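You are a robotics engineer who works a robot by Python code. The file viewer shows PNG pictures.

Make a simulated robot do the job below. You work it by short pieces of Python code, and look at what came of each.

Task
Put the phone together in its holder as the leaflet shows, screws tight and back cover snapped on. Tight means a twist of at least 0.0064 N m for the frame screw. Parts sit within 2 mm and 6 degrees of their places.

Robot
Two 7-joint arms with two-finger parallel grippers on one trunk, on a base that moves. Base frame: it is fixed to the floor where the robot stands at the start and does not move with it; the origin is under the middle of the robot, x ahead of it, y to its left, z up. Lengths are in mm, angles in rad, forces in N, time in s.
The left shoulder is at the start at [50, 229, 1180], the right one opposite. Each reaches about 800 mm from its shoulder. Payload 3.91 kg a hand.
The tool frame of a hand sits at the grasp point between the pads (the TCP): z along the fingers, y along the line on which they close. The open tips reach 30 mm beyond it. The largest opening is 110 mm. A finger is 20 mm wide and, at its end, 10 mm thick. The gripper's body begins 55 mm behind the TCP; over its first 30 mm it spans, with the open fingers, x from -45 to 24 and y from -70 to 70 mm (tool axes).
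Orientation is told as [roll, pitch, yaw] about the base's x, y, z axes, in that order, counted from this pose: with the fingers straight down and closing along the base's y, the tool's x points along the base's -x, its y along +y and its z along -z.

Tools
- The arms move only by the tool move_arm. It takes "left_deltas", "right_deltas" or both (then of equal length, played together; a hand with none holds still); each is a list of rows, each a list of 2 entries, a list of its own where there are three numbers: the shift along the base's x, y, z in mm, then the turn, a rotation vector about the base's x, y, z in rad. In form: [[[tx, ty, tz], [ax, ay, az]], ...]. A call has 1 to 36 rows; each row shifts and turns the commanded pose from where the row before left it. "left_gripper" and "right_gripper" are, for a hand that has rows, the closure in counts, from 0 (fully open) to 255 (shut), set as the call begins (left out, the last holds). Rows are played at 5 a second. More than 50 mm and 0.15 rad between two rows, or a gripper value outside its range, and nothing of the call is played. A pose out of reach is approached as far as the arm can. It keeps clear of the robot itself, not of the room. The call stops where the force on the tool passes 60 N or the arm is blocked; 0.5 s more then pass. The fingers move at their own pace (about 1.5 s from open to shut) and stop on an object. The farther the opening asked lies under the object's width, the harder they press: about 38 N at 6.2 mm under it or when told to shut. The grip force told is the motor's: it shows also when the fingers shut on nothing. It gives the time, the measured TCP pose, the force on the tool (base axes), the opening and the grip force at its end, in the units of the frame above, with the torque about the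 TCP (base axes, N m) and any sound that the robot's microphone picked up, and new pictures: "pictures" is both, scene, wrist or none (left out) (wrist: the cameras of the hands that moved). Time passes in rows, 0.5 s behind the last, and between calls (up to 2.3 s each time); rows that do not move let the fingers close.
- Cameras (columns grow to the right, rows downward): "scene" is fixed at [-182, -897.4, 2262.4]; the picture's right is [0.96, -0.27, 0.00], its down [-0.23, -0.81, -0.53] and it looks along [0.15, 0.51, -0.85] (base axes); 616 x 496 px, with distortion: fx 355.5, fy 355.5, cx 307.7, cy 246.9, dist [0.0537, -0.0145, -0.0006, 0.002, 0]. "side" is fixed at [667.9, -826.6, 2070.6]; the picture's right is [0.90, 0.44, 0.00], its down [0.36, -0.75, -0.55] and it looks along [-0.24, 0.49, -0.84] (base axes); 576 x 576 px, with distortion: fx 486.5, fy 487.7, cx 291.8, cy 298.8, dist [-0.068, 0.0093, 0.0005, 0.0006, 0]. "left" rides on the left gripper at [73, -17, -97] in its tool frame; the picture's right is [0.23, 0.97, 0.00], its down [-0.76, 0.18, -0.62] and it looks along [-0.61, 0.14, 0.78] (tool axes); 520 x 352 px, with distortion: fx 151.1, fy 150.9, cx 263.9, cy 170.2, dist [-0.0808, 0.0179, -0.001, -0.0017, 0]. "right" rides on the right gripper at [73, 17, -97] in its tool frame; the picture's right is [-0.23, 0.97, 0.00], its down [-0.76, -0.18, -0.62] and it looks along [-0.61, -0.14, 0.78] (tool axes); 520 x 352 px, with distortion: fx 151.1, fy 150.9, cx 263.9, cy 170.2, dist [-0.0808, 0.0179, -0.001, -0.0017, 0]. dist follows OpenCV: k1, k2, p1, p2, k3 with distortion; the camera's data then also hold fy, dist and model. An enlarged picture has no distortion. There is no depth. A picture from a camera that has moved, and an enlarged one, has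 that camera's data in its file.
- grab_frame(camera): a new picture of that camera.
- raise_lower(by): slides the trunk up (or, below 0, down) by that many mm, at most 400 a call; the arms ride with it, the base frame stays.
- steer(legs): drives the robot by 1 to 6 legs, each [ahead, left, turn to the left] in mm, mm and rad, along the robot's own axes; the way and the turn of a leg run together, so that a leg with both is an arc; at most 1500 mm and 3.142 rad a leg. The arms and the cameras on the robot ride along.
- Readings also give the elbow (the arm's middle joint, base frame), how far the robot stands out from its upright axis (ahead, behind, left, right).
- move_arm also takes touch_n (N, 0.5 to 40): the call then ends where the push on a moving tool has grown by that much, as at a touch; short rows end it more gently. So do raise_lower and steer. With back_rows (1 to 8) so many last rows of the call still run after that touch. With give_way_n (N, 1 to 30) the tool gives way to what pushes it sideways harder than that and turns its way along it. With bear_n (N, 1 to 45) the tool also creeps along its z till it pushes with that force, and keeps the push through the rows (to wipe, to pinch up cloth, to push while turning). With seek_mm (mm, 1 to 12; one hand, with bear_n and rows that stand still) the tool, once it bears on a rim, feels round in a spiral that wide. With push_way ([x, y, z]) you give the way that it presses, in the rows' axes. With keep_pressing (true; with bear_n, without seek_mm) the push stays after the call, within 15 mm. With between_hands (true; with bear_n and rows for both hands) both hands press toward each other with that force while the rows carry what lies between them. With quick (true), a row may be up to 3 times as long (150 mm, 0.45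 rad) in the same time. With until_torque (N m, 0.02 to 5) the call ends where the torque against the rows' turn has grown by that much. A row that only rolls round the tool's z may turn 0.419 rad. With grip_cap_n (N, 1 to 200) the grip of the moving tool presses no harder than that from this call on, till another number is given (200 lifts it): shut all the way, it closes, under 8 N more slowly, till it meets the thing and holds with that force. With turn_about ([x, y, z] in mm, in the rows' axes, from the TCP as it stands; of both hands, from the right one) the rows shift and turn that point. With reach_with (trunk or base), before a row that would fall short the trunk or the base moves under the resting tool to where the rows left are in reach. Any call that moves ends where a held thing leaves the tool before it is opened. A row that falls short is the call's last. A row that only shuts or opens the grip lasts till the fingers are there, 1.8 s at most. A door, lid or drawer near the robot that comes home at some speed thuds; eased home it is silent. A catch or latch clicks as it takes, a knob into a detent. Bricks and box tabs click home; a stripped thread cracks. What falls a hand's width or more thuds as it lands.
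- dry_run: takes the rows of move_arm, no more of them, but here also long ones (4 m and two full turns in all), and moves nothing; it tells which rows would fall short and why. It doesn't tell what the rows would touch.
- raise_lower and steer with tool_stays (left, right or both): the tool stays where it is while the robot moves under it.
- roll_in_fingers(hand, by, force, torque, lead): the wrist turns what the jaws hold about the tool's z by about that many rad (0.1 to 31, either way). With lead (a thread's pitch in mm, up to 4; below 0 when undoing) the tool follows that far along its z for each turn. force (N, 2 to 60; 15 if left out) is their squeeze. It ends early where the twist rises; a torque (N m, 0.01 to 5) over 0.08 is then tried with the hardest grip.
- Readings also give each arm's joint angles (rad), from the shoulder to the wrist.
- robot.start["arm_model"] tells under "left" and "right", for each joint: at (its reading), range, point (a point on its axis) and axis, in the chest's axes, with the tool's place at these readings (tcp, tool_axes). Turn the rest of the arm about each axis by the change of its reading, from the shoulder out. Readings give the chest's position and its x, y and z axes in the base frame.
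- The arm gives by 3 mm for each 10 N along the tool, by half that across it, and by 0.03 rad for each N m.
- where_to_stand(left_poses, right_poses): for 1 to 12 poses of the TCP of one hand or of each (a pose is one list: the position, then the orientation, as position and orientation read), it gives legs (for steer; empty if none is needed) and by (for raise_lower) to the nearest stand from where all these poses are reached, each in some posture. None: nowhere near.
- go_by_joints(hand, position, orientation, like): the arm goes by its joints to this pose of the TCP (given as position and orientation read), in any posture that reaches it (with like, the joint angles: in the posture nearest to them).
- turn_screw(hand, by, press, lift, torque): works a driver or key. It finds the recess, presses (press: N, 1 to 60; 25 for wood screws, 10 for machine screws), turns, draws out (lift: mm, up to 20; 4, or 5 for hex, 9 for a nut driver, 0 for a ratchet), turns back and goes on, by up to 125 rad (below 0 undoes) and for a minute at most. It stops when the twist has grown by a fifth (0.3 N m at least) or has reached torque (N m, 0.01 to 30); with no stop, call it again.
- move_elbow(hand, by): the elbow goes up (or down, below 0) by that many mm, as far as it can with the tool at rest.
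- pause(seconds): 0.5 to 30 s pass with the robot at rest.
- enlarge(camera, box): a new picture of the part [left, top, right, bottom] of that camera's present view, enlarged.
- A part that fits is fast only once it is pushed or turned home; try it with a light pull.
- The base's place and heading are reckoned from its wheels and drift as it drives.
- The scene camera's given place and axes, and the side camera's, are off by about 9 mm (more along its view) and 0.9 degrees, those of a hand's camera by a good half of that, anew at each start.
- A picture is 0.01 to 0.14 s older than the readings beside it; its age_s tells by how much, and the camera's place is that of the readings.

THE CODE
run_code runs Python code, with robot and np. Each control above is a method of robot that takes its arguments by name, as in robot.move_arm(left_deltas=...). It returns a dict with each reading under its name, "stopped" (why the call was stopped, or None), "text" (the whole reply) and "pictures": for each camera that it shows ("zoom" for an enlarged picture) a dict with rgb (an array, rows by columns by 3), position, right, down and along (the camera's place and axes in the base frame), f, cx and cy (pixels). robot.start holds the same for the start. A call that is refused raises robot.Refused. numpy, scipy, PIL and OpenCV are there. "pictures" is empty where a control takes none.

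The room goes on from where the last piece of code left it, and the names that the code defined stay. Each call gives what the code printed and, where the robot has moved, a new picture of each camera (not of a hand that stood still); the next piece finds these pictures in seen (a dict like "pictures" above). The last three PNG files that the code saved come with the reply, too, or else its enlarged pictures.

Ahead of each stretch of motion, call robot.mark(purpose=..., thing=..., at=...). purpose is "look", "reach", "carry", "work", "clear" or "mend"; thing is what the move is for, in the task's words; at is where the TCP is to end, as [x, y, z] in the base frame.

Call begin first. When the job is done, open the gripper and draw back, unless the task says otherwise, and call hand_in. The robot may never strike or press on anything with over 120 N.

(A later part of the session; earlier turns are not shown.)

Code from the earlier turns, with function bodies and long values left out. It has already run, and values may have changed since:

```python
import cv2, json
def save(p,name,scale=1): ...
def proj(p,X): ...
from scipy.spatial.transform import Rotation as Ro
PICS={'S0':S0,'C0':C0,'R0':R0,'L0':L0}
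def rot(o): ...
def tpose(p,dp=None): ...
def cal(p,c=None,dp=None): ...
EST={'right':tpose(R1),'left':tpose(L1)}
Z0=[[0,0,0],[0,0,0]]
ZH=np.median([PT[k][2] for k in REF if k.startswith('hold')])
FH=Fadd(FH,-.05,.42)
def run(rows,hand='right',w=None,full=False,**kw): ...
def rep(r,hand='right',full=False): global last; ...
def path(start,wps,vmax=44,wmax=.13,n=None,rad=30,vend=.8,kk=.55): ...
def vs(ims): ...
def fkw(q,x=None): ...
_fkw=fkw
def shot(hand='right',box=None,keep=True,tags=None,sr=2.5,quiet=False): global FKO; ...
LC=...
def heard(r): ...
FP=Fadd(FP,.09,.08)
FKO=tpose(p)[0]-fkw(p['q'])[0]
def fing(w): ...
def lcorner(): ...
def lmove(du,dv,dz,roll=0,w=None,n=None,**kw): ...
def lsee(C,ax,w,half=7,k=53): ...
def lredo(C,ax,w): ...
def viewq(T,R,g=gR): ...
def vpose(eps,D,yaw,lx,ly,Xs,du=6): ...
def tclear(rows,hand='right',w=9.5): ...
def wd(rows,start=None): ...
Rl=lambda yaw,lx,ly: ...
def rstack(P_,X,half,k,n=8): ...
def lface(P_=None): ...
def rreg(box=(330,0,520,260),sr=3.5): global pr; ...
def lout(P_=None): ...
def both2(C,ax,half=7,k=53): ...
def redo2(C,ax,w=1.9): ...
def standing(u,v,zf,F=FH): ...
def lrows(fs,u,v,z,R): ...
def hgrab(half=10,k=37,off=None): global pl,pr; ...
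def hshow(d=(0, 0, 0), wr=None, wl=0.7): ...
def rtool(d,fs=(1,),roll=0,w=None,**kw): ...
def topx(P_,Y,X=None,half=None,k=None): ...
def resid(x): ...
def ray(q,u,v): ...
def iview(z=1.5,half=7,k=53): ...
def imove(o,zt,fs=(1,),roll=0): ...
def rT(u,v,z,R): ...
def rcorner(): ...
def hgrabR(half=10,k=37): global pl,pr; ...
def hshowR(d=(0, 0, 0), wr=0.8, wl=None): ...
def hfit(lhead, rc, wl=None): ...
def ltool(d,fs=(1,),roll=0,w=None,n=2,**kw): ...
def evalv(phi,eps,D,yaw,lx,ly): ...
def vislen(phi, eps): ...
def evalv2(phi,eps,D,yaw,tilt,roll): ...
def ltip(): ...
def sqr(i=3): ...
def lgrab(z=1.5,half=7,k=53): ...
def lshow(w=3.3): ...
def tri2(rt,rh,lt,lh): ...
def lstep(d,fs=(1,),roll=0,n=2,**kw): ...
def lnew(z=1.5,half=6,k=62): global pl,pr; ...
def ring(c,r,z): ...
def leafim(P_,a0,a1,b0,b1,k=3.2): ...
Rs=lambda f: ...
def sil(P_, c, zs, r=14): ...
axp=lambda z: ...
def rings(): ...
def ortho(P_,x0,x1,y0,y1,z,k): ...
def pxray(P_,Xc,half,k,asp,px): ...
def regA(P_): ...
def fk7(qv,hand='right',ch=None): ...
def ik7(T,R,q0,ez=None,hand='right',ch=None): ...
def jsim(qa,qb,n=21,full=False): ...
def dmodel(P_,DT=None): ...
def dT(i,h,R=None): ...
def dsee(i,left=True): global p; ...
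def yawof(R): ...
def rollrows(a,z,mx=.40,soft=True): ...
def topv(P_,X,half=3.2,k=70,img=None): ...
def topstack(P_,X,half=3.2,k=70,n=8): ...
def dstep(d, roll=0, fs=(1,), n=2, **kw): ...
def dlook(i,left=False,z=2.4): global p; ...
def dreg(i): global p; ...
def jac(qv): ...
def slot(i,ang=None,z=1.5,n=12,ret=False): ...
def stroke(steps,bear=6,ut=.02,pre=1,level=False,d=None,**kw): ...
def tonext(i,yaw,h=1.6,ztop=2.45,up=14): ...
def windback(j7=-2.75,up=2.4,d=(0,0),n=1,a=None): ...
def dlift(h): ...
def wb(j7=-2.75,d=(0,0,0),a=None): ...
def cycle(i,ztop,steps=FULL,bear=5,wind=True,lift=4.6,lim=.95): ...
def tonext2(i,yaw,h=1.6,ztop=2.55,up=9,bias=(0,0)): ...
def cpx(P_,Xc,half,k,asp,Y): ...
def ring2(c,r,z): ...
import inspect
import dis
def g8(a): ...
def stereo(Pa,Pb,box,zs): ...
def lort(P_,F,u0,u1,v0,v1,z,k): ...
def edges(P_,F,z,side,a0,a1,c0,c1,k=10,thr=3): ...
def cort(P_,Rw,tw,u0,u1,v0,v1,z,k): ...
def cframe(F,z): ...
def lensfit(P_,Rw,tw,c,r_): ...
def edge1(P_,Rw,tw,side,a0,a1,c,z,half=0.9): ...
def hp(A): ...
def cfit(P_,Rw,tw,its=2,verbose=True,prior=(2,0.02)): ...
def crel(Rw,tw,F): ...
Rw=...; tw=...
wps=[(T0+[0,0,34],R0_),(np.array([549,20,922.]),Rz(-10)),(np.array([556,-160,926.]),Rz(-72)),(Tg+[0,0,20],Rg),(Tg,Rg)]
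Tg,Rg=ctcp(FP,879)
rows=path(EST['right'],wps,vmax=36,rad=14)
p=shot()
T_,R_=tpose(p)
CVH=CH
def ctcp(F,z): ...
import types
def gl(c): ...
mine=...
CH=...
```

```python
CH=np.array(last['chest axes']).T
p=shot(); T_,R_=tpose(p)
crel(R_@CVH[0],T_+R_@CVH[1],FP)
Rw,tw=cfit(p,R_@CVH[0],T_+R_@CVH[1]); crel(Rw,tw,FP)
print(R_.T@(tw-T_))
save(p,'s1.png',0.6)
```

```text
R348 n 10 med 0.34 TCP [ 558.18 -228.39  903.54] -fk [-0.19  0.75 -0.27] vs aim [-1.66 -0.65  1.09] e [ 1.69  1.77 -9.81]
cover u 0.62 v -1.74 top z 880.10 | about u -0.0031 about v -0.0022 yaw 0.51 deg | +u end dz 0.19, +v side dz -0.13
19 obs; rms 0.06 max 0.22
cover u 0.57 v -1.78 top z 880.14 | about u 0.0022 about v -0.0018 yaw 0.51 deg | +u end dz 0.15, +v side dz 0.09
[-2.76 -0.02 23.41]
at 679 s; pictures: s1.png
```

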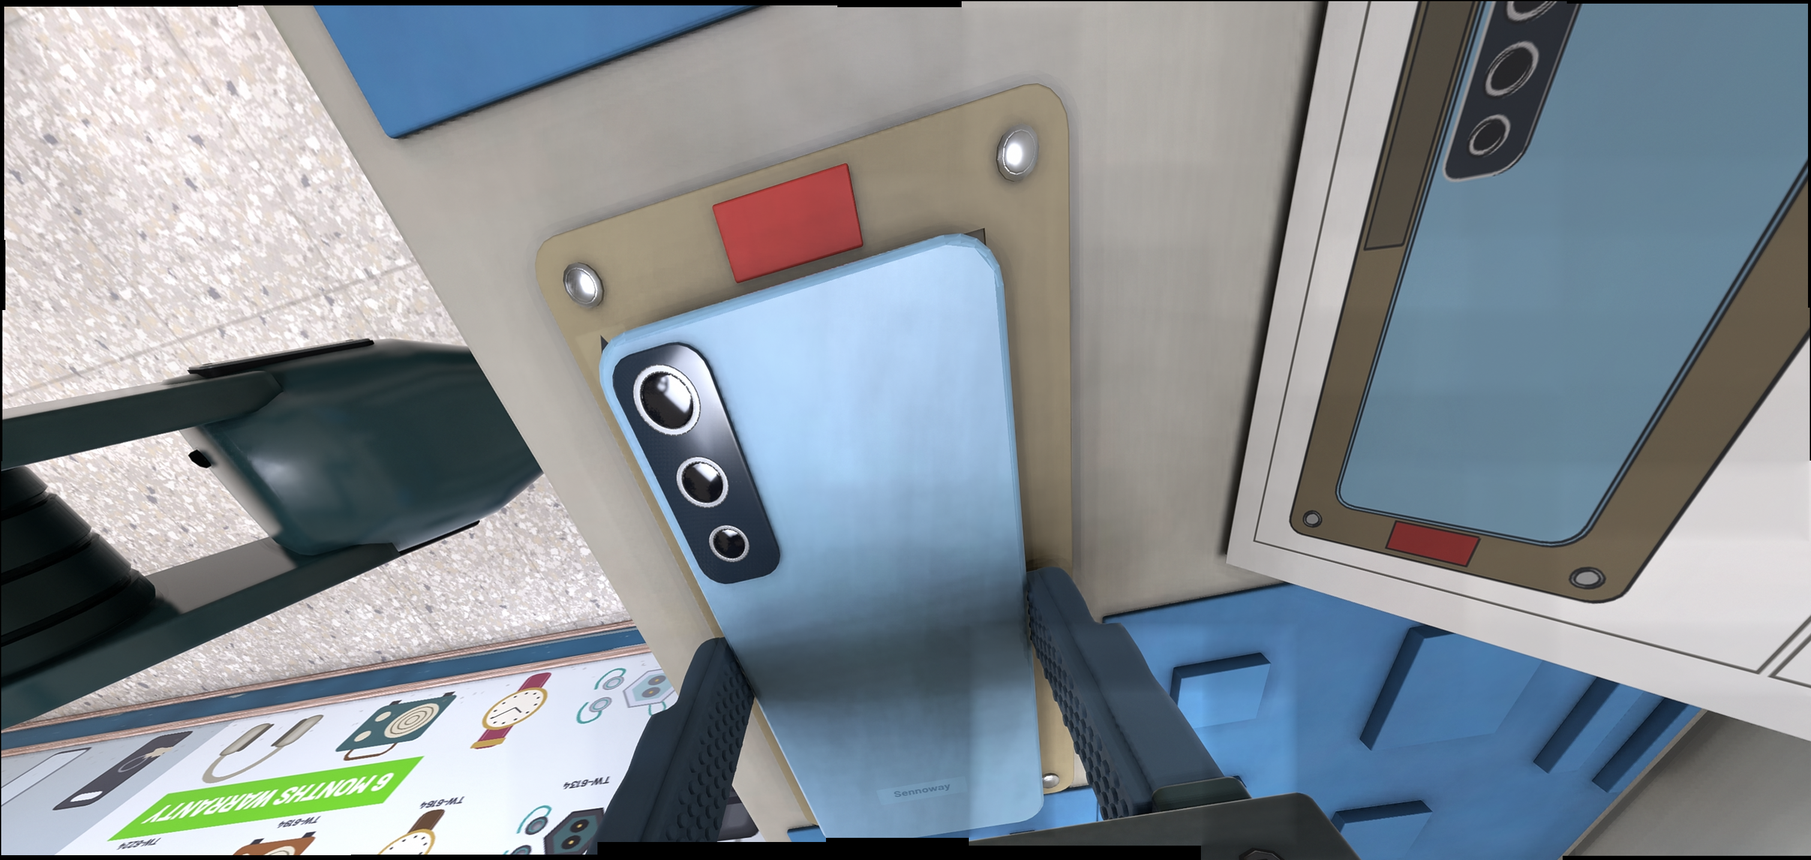

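```python
CVH=(R_.T@Ro.from_rotvec(-0.002*Rw[:,0]).as_matrix()@Rw,R_.T@(tw-T_))
def cmove(p,z,n=2,gain=(1,1,1),tilt=True):
    T_,R_=tpose(p); Tg,Rg=ctcp(FP,z); EST['right']=(T_,R_)
    a_=Ro.from_matrix(Rg@R_.T).as_rotvec()
    if not tilt:
        a_[:2]=0; Tg=cframe(FP,z)[1]-Ro.from_rotvec(a_).as_matrix()@R_@CVH[1]
    d=Tg-T_; print('d',d,'turn',np.round(a_,4).tolist())
    return [[(d/n).tolist(),(a_/n).tolist()] for i in range(n)]
def clook():
    global p,Rw,tw
    p=shot(); T_,R_=tpose(p)
    Rw,tw=cfit(p,R_@CVH[0],T_+R_@CVH[1]); o_=crel(Rw,tw,FP); print('in hand',R_.T@(tw-T_),np.round(Ro.from_matrix(R_.T@Rw@CVH[0].T).as_rotvec(),4).tolist())
    return o_
r=run(cmove(p,874.2,tilt=False)+[Z0])
clook()
def hcheck(P_,ref):
    A=lort(P_,FH,-110,110,-65,65,ZH,6);B=lort(ref,FH,-110,110,-65,65,ZH,6)
    return vs([A,B])
save(hcheck(p,PICS['R320']),'s1.png')
```

```text
d [ 1.77  0.65 -5.94] turn [0.0, 0.0, -0.009]
t 680.4 pos [560.6, -227.4, 896.9] F [-0.5, -0.4, -0.5] M [-0.02, 0.0, -0.01] w 79.2 g 13.6
R349 n 12 med 0.30 TCP [ 561.34 -227.6   897.29] -fk [0.55 0.22 0.04] vs aim [ 1.39  0.14 -0.31] e [  3.07   1.91 -10.12]
19 obs; rms 0.06 max 0.22
cover u -0.08 v 1.37 top z 873.90 | about u 0.0021 about v -0.0017 yaw -0.33 deg | +u end dz 0.14, +v side dz 0.08
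in hand [-2.76 -0.02 23.4 ] [-0.0022, 0.0001, 0.0001]
at 680 s; pictures: scene, right, side, s1.png
```

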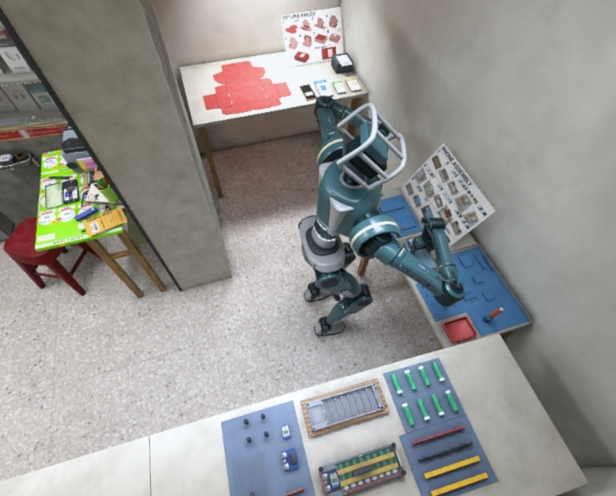

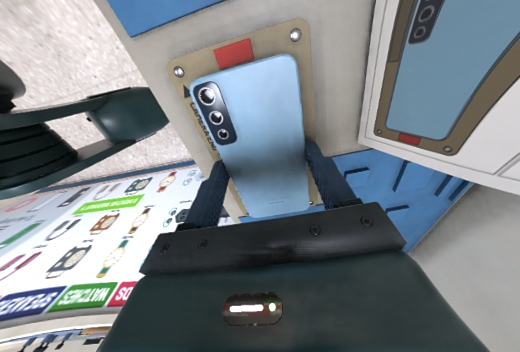

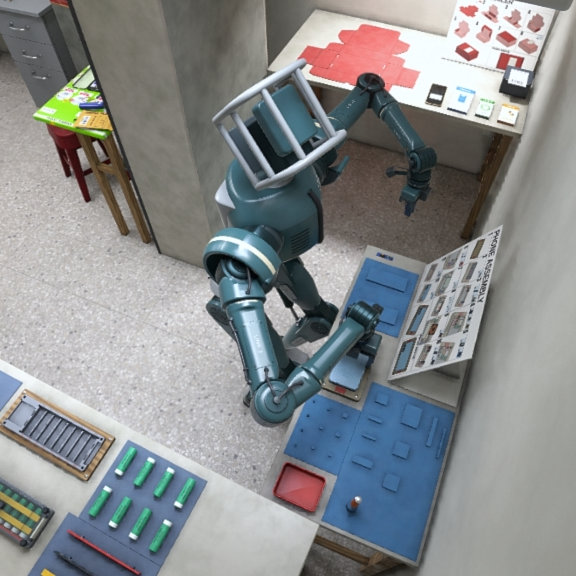

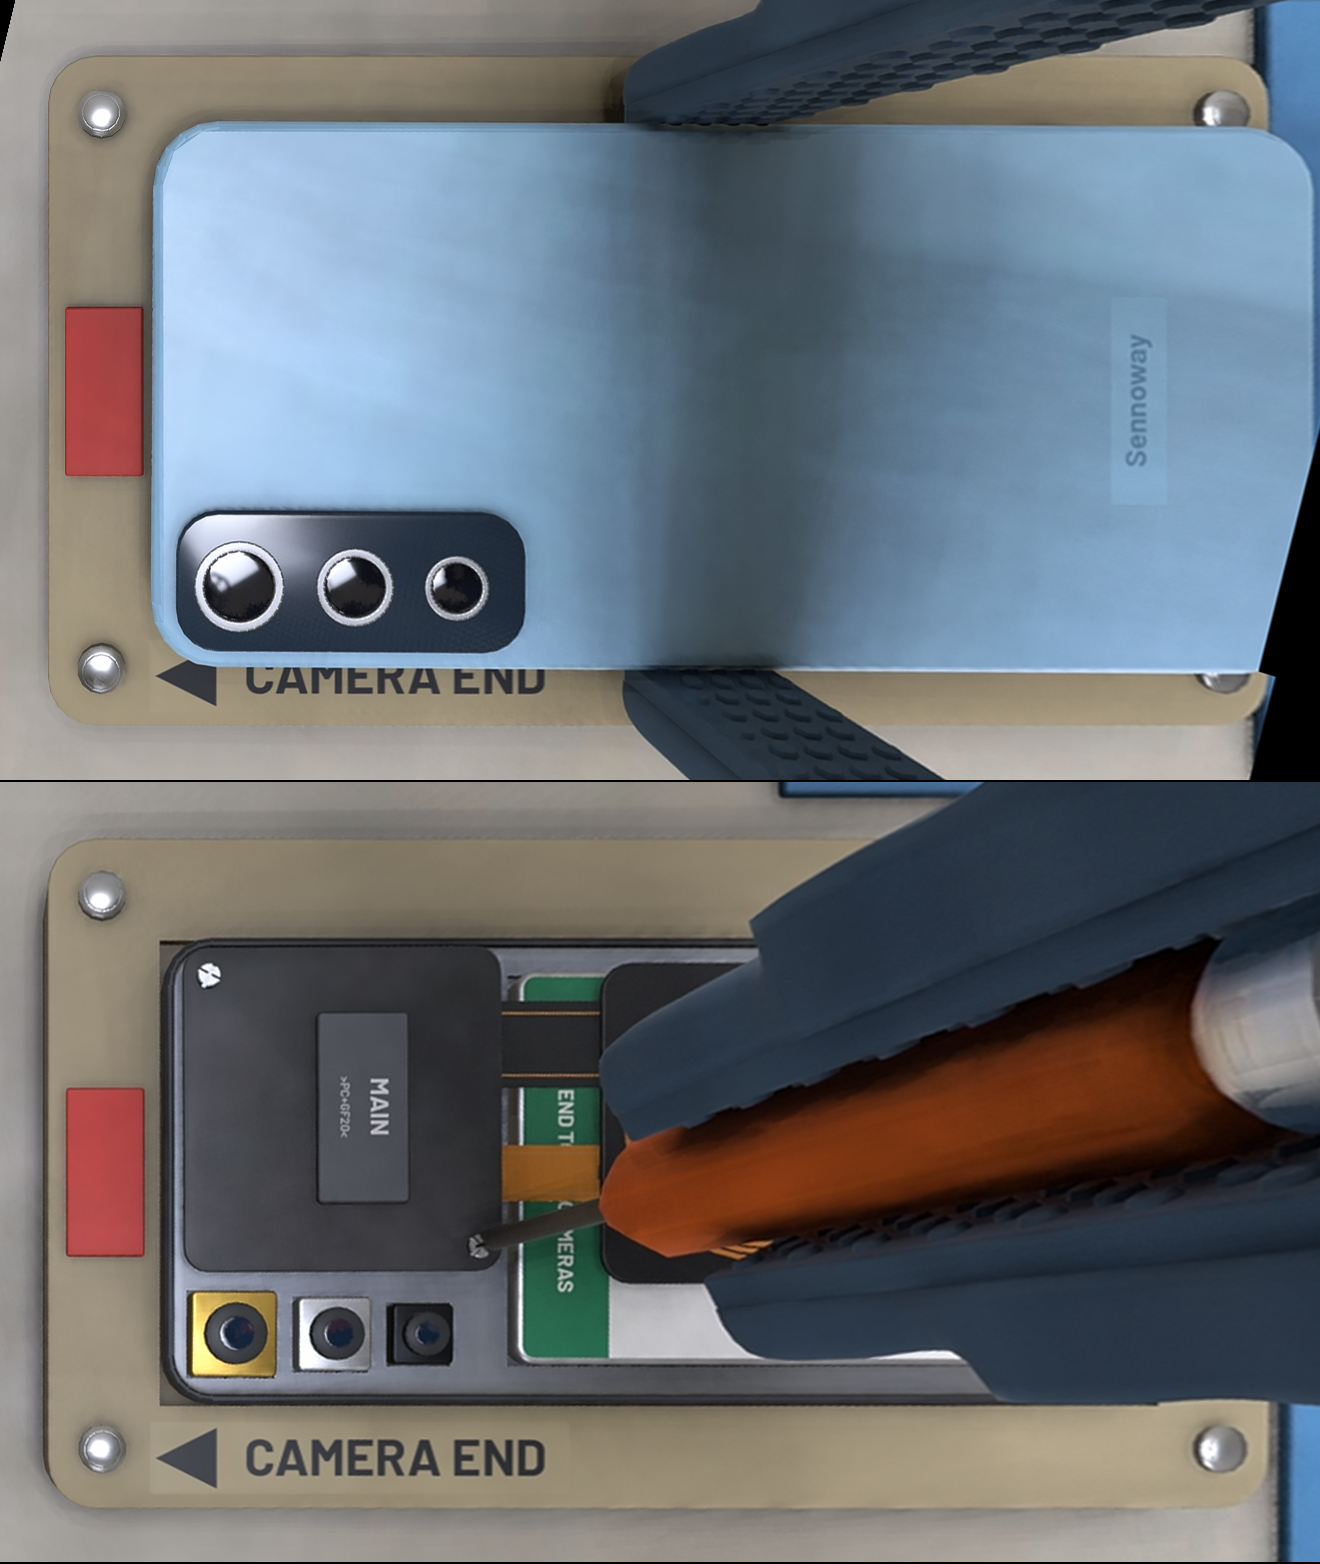

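```python
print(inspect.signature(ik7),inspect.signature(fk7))
for n_ in ['R348','R349']: print(n_,np.round(PICS[n_]['q'],4).tolist())
q0=np.array(last['right_joint angles'])
def Jac(q):
    T1,R1=fkw(q); J=[]
    for i in range(7):
        dq=np.zeros(7);dq[i]=1e-4; T2,R2=fkw(q+dq); J.append(np.r_[(T2-T1)/1e-4,Ro.from_matrix(R2@R1.T).as_rotvec()/1e-4])
    return np.array(J).T
J=Jac(q0); print(J)
Ws=np.diag([1,1,1,200,200,200])
Ji=np.linalg.pinv(Ws@J)@Ws
print('dq per mm x,y,z (mrad):'); print(Ji[:,:3].T*1000); print('per mrad yaw',Ji[:,5])
```

```text
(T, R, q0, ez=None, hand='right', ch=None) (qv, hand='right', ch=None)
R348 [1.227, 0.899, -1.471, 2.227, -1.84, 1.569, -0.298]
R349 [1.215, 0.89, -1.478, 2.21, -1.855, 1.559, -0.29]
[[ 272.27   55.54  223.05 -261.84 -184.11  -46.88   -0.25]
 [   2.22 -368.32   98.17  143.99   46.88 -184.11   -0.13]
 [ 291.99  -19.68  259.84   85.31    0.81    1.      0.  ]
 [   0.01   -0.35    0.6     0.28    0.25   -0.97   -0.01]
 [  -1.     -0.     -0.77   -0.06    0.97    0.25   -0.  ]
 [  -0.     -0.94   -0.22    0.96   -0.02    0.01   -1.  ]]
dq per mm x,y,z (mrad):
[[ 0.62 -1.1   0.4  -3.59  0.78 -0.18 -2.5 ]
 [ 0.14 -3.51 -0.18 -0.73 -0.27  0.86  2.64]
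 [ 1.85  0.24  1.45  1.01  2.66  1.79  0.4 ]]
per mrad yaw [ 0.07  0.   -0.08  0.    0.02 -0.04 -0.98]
at 680 s; pictures: none, as the robot has not moved
```

```python
d=np.array([-1.15,-0.15,-5.3]); a_=np.array([0,0,0.005])
print((Ji@np.r_[d,a_])*1000)
r=run([[(d/2).tolist(),(a_/2).tolist()]]*2+[Z0,Z0],touch_n=2.5)
clook()
save(lort(p,FH,-110,110,-65,65,ZH,6),'s1.png')
```

```text
[-10.18   0.55  -8.47  -1.11 -14.88  -9.59  -4.53]
t 681.3 pos [560.1, -229.8, 893.1] F [0.04, -0.09, -0.32] M [-0.01, 0.0, 0.01] w 79.2 g 14.1
R350 n 27 med 0.57 TCP [ 560.41 -228.36  892.09] -fk [0.58 0.2  0.1 ] vs aim [ 1.6  -0.47 -0.21] e [  3.29   1.3  -10.02]
19 obs; rms 0.06 max 0.22
cover u 0.62 v 0.41 top z 868.69 | about u 0.0017 about v -0.0009 yaw 0.02 deg | +u end dz 0.08, +v side dz 0.07
in hand [-2.76 -0.02 23.41] [-0.0022, -0.0, 0.0]
at 681 s; pictures: scene, right, side, s1.png
```

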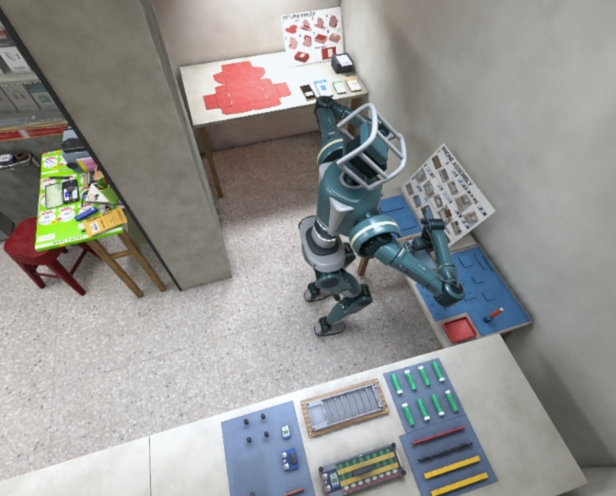

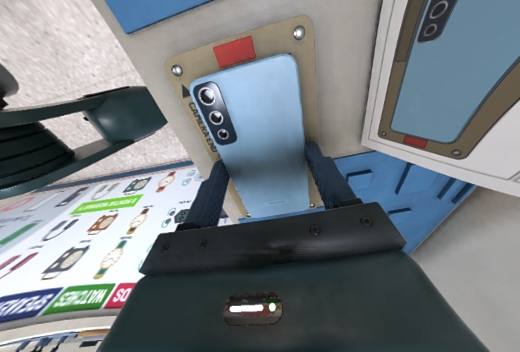

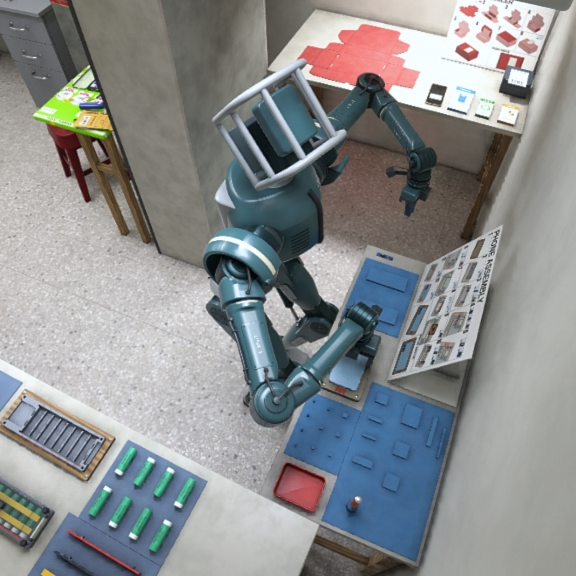

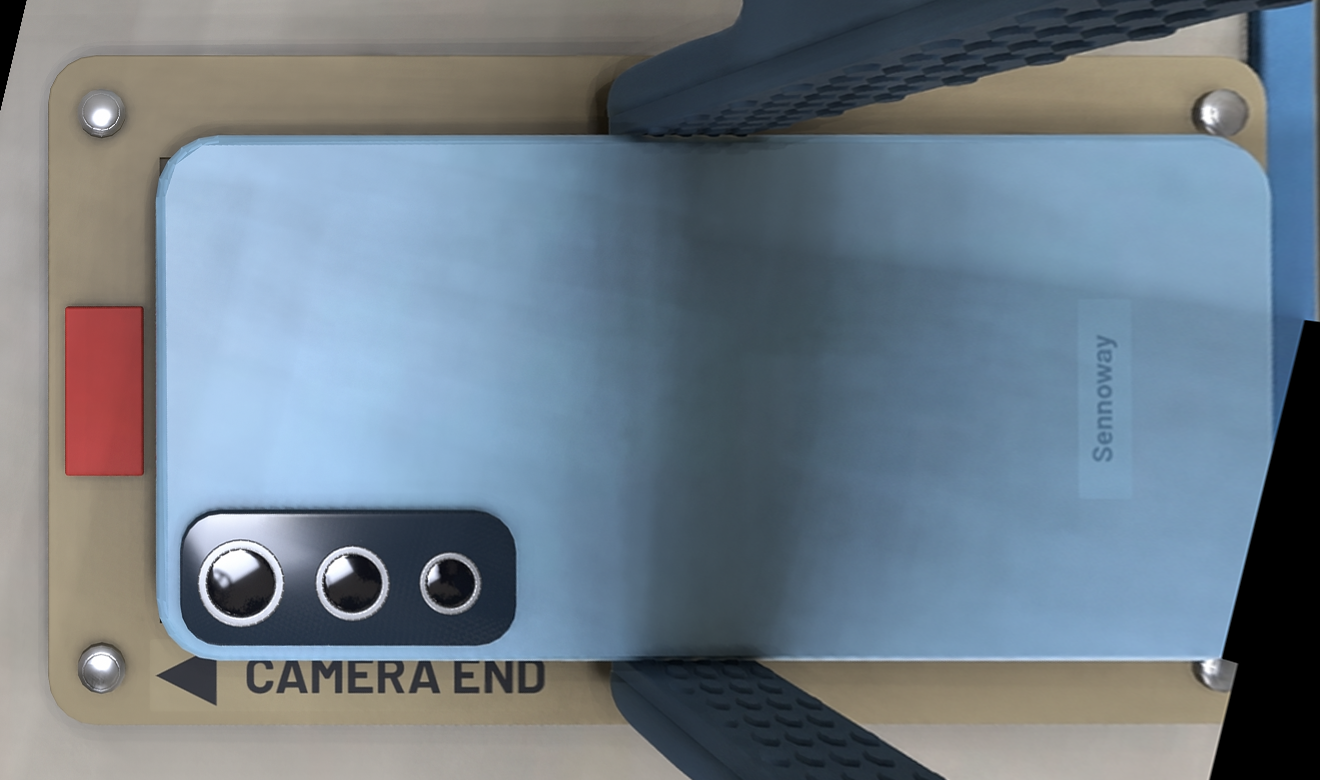

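```python
rows=[[[-0.3,0.2,-1.4],[0,0,0]],[[-0.05,0,-1.0],[0,0,0]],[[0,0,-0.8],[0,0,0]],[[0,0,-0.6],[0,0,0]],Z0,Z0]
r=run(rows,touch_n=3)
print(heard(r))
clook()
save(lort(p,FH,-110,110,-65,65,ZH,6),'s1.png')
```

```text
t 682.7 pos [559.6, -227.8, 888.5] F [-0.18, -0.06, -0.72] M [0.0, -0.02, 0.01] w 79.2 g 13.0
[]
R351 n 27 med 0.17 TCP [ 559.69 -228.12  888.72] -fk [0.65 0.55 0.28] vs aim [ 1.24 -0.43  0.22] e [ 2.92  1.34 -9.59]
19 obs; rms 0.06 max 0.22
cover u 0.39 v -0.30 top z 865.32 | about u 0.0023 about v -0.0020 yaw 0.02 deg | +u end dz 0.17, +v side dz 0.09
in hand [-2.77 -0.03 23.41] [-0.0026, 0.0, 0.0]
at 683 s; pictures: scene, right, side, s1.png
```

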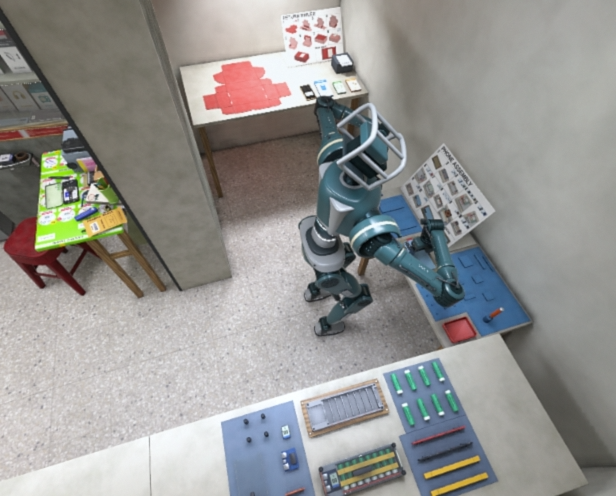

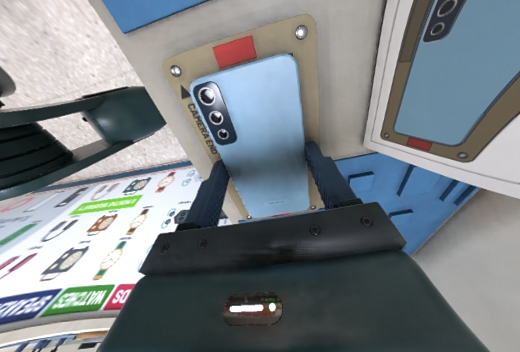

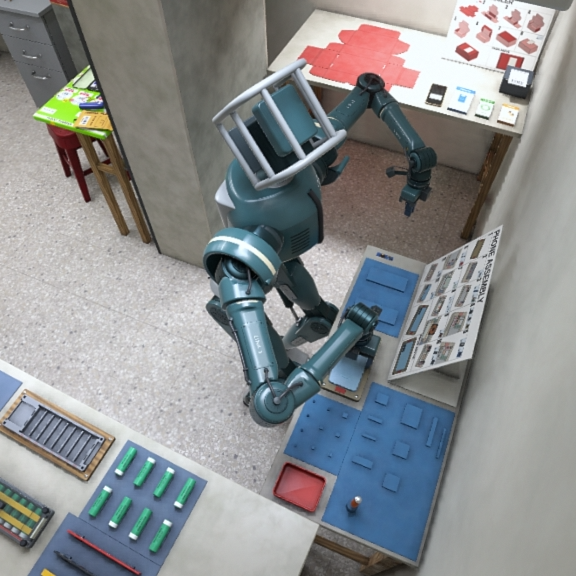

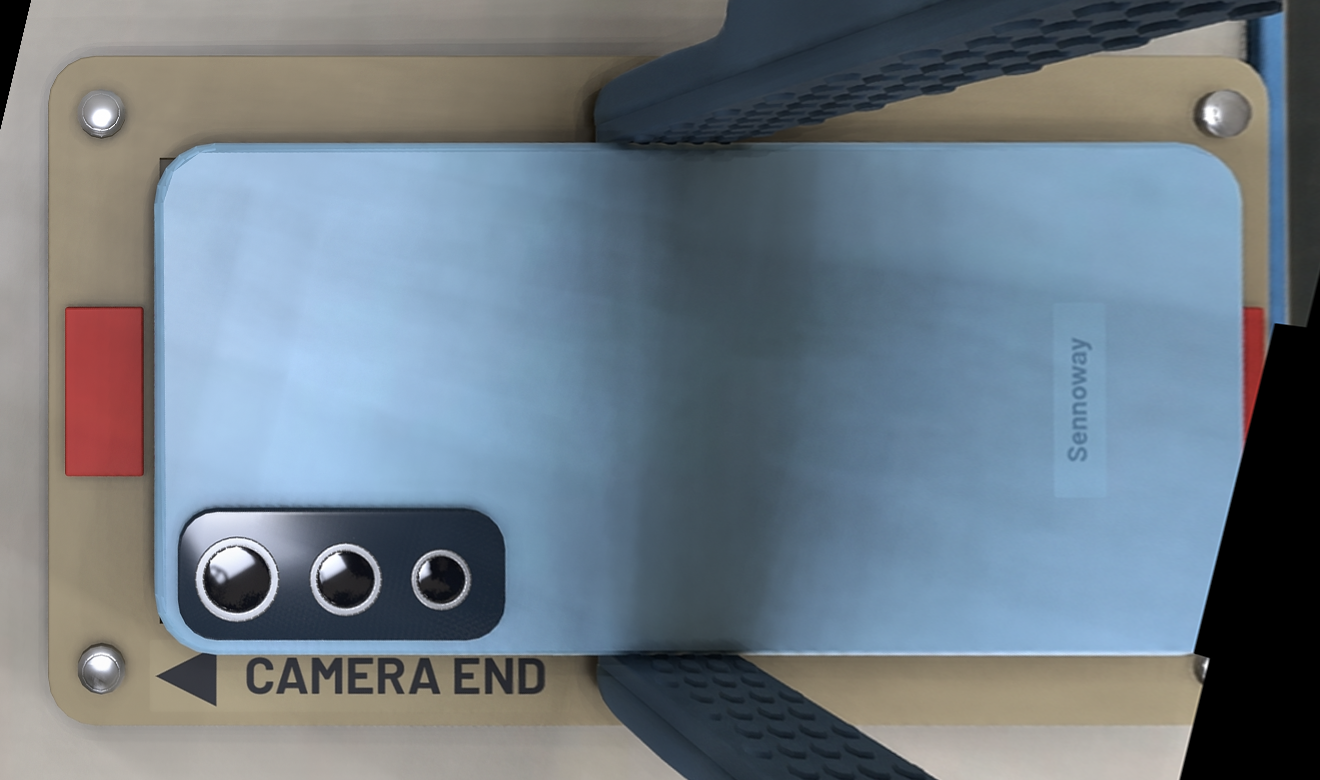

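```python
robot.mark(purpose='work',thing='back cover',at=ctcp(FP,864.6)[0].tolist())
rows=[[[0,0.05,-0.7],[0,0,0]]]*4+[Z0,Z0]
r=run(rows,touch_n=9)
print(heard(r))
clook()
save(lort(p,FH,-110,110,-65,65,ZH,6),'s1.png')
```

```text
t 684.1 pos [560.3, -227.3, 887.8] F [1.85, -1.44, 5.39] M [0.07, -0.04, 0.0] w 79.2 g 13.6
    ['heard: snap']
['heard: snap']
R352 n 27 med 0.17 TCP [ 559.61 -227.96  888.09] -fk [-0.58 -0.06 -0.2 ] vs aim [ 1.16 -0.47  2.39] e [ 2.85  1.3  -7.42]
19 obs; rms 0.06 max 0.22
cover u 0.19 v -0.26 top z 864.68 | about u 0.0063 about v 0.0005 yaw 0.00 deg | +u end dz -0.05, +v side dz 0.25
in hand [-2.78 -0.01 23.41] [-0.0026, 0.0009, 0.0]
at 684 s; pictures: scene, side, s1.png
```

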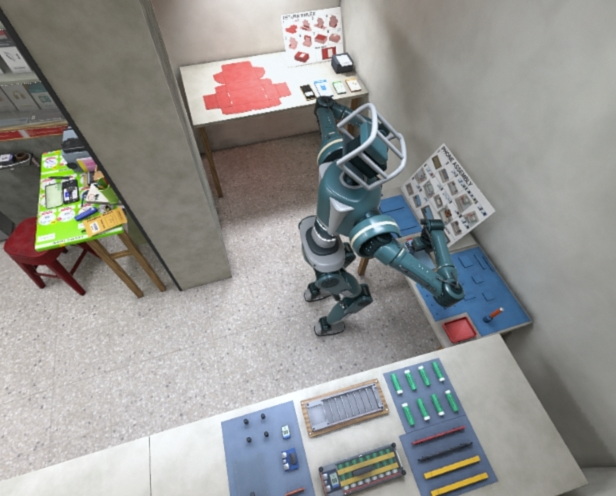

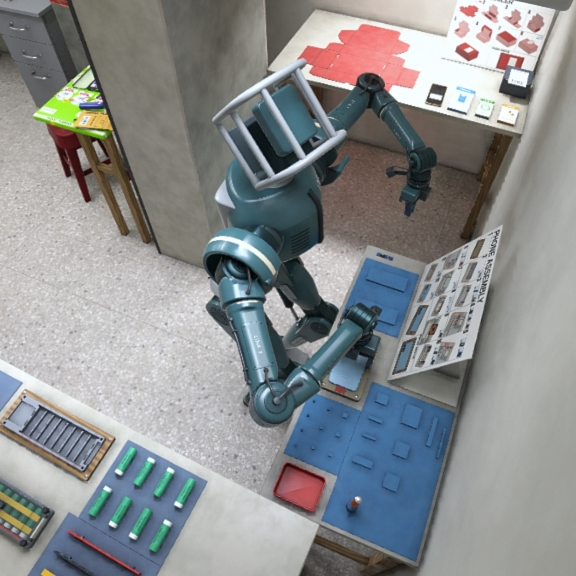

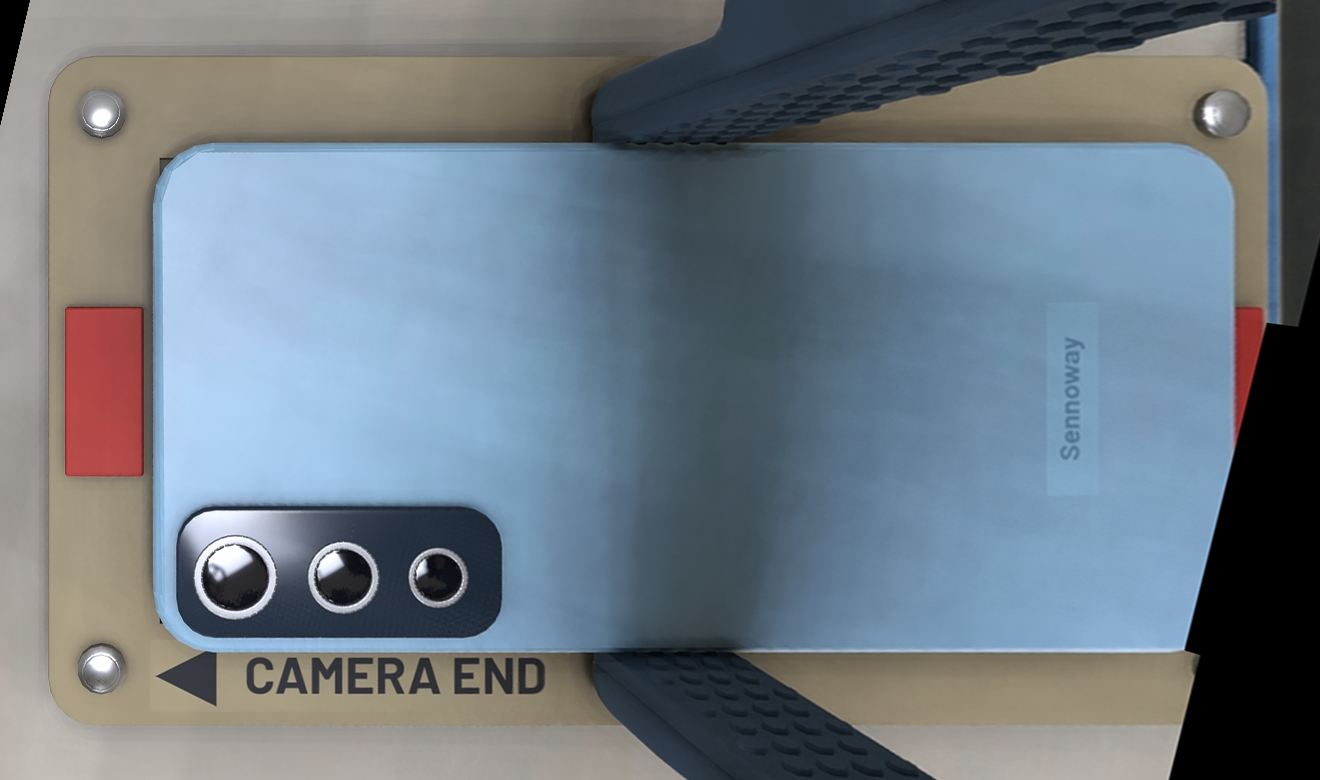

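```python
def leaf(P_,s0,s1,t0,t1,k):
    # s along the bottom edge (left to right), t up the sheet, in mm
    o=LC[3]; ex=(LC[2]-LC[3]); ex=ex/np.linalg.norm(ex); ey=LC[0]-LC[3]; ey=ey-ex*(ey@ex); ey/=np.linalg.norm(ey)
    S,T=np.meshgrid(np.arange(s0,s1,1/k),np.arange(t1,t0,-1/k))
    W_=o+S.reshape(-1,1)*ex+T.reshape(-1,1)*ey
    uv=proj(P_,W_).reshape(S.shape+(2,)).astype(np.float32)
    return cv2.remap(P_['rgb'],uv[...,0],uv[...,1],cv2.INTER_CUBIC)
cands=[]
Xl=LC[3]+(LC[2]-LC[3])*0.3+(LC[0]-LC[3])*0.15
for n_,P_ in PICS.items():
    try:
        q_=cal(P_) if 'Tp' in P_ else P_
        uv=proj(q_,Xl[None])[0]; H_,W_=P_['rgb'].shape[:2]; dd=Xl-q_['position']
        if 100<uv[0]<W_-100 and 100<uv[1]<H_-100 and dd@q_['along']>0:
            cands.append((round(q_['f']/np.linalg.norm(dd),2),n_))
    except Exception as ex: pass
print(sorted(cands)[::-1][:20])
best=[n_ for _,n_ in sorted(cands)[::-1][:4]]
save(vs([leaf(cal(PICS[n_]) if 'Tp' in PICS[n_] else PICS[n_],0,420,0,95,4) for n_ in best]),'s1.png')
```

```text
[(np.float64(3.44), 'R207'), (np.float64(3.41), 'R251'), (np.float64(3.4), 'R250'), (np.float64(3.4), 'R249'), (np.float64(3.4), 'R248'), (np.float64(3.38), 'R247'), (np.float64(3.35), 'R208'), (np.float64(3.34), 'R213'), (np.float64(3.33), 'R212'), (np.float64(3.31), 'R246'), (np.float64(3.3), 'R241'), (np.float64(3.29), 'R242'), (np.float64(3.28), 'R200'), (np.float64(3.28), 'R199'), (np.float64(3.28), 'R197'), (np.float64(3.27), 'R201'), (np.float64(3.27), 'R198'), (np.float64(3.26), 'R196'), (np.float64(3.25), 'R240'), (np.float64(3.05), 'R305')]
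Traceback (most recent call last):
  File "code500", line 20, in <module>
    save(vs([leaf(cal(PICS[n_]) if 'Tp' in PICS[n_] else PICS[n_],0,420,0,95,4) for n_ in best]),'s1.png')
             ~~~~^^^^^^^^^^^^^^^^^^^^^^^^^^^^^^^^^^^^^^^^^^^^^^^^^^^^^^^^^^^^^^
  File "code500", line 8, in leaf
    return cv2.remap(P_['rgb'],uv[...,0],uv[...,1],cv2.INTER_CUBIC)
                     ~~^^^^^^^
KeyError: 'rgb'
at 684 s; pictures: none, as the robot has not moved
```

```python
best=['R207','R251','R200','R305']
save(vs([leaf(dict(cal(PICS[n_]),rgb=PICS[n_]['rgb']),0,420,0,95,4) for n_ in best]),'s1.png')
```

```text
at 684 s; pictures: s1.png
```

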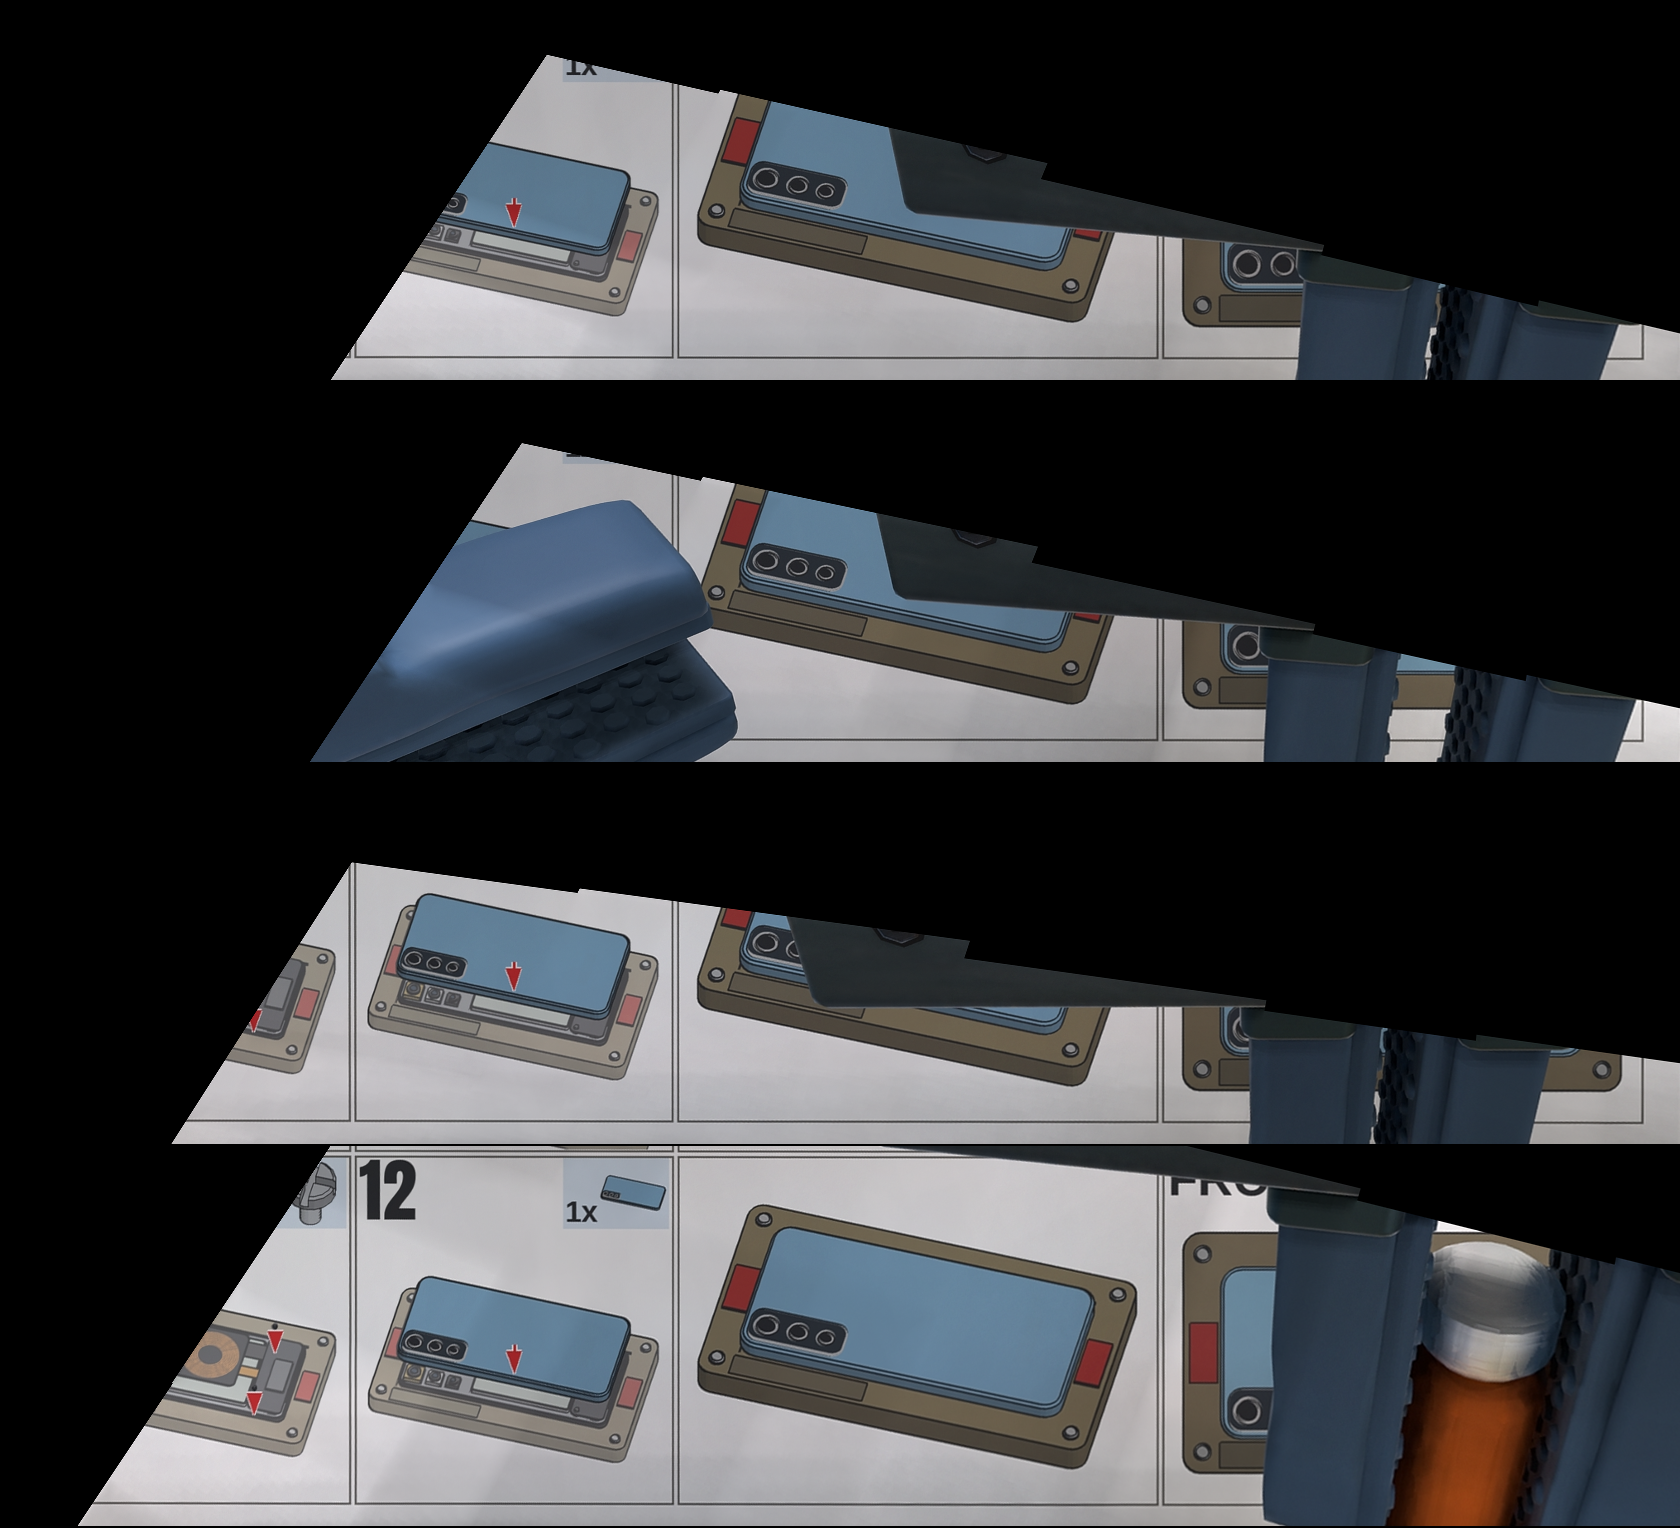

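```python
T_,R_=tpose(p)
Tend=np.array([540,-260,1000.])
robot.mark(purpose='clear',thing='back cover',at=Tend.tolist())
r=run([[[0,0,1.0],[0,0,0]],[[0,0,0.8],[0,0,0]],Z0],w=104)
print(heard(r))
if r['right_gripper_width']>88 and r['stopped'] is None:
    EST['right']=(np.array(last['right_position']),rot(last['right_orientation'])); T0,R0_=EST['right']
    rows=path(EST['right'],[(T0+[0,0,45],R0_),(Tend,R0_)],vmax=36,rad=20)
    wd(rows)
    r=run(rows,left_deltas=[Z0]*len(rows),left_gripper=0)
    print(heard(r), r['left_gripper_width'])
    p=shot()
    Rw,tw=cfit(p,*cframe(FP,864.7)); crel(Rw,tw,FP)
    save(p,'s1.png',0.6)
```

```text
t 684.8 pos [558.3, -227.9, 885.7] F [-0.7, 0.0, -0.8] M [0.01, 0.02, -0.02] w 104.2 g 0.1
[]
wrist distance [313. 309. 301. 287. 278. 275. 274. 273. 273.]
t 687.0 pos [541.5, -259.3, 1001.2] F [0.1, 0.7, 0.1] M [-0.01, 0.01, -0.03] w 104.2 g 0.1
[] 109.8
R353 n 35 med 0.14 TCP [ 541.34 -259.14 1000.76] -fk [-0.14 -0.44 -0.17] vs aim [1.34 0.86 0.76] e [  2.87   2.22 -10.85]
19 obs; rms 0.17 max 0.69
cover u 0.05 v -0.15 top z 864.03 | about u 0.0079 about v 0.0002 yaw 0.00 deg | +u end dz -0.02, +v side dz 0.32
at 687 s; pictures: scene, right, left, side, s1.png
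```

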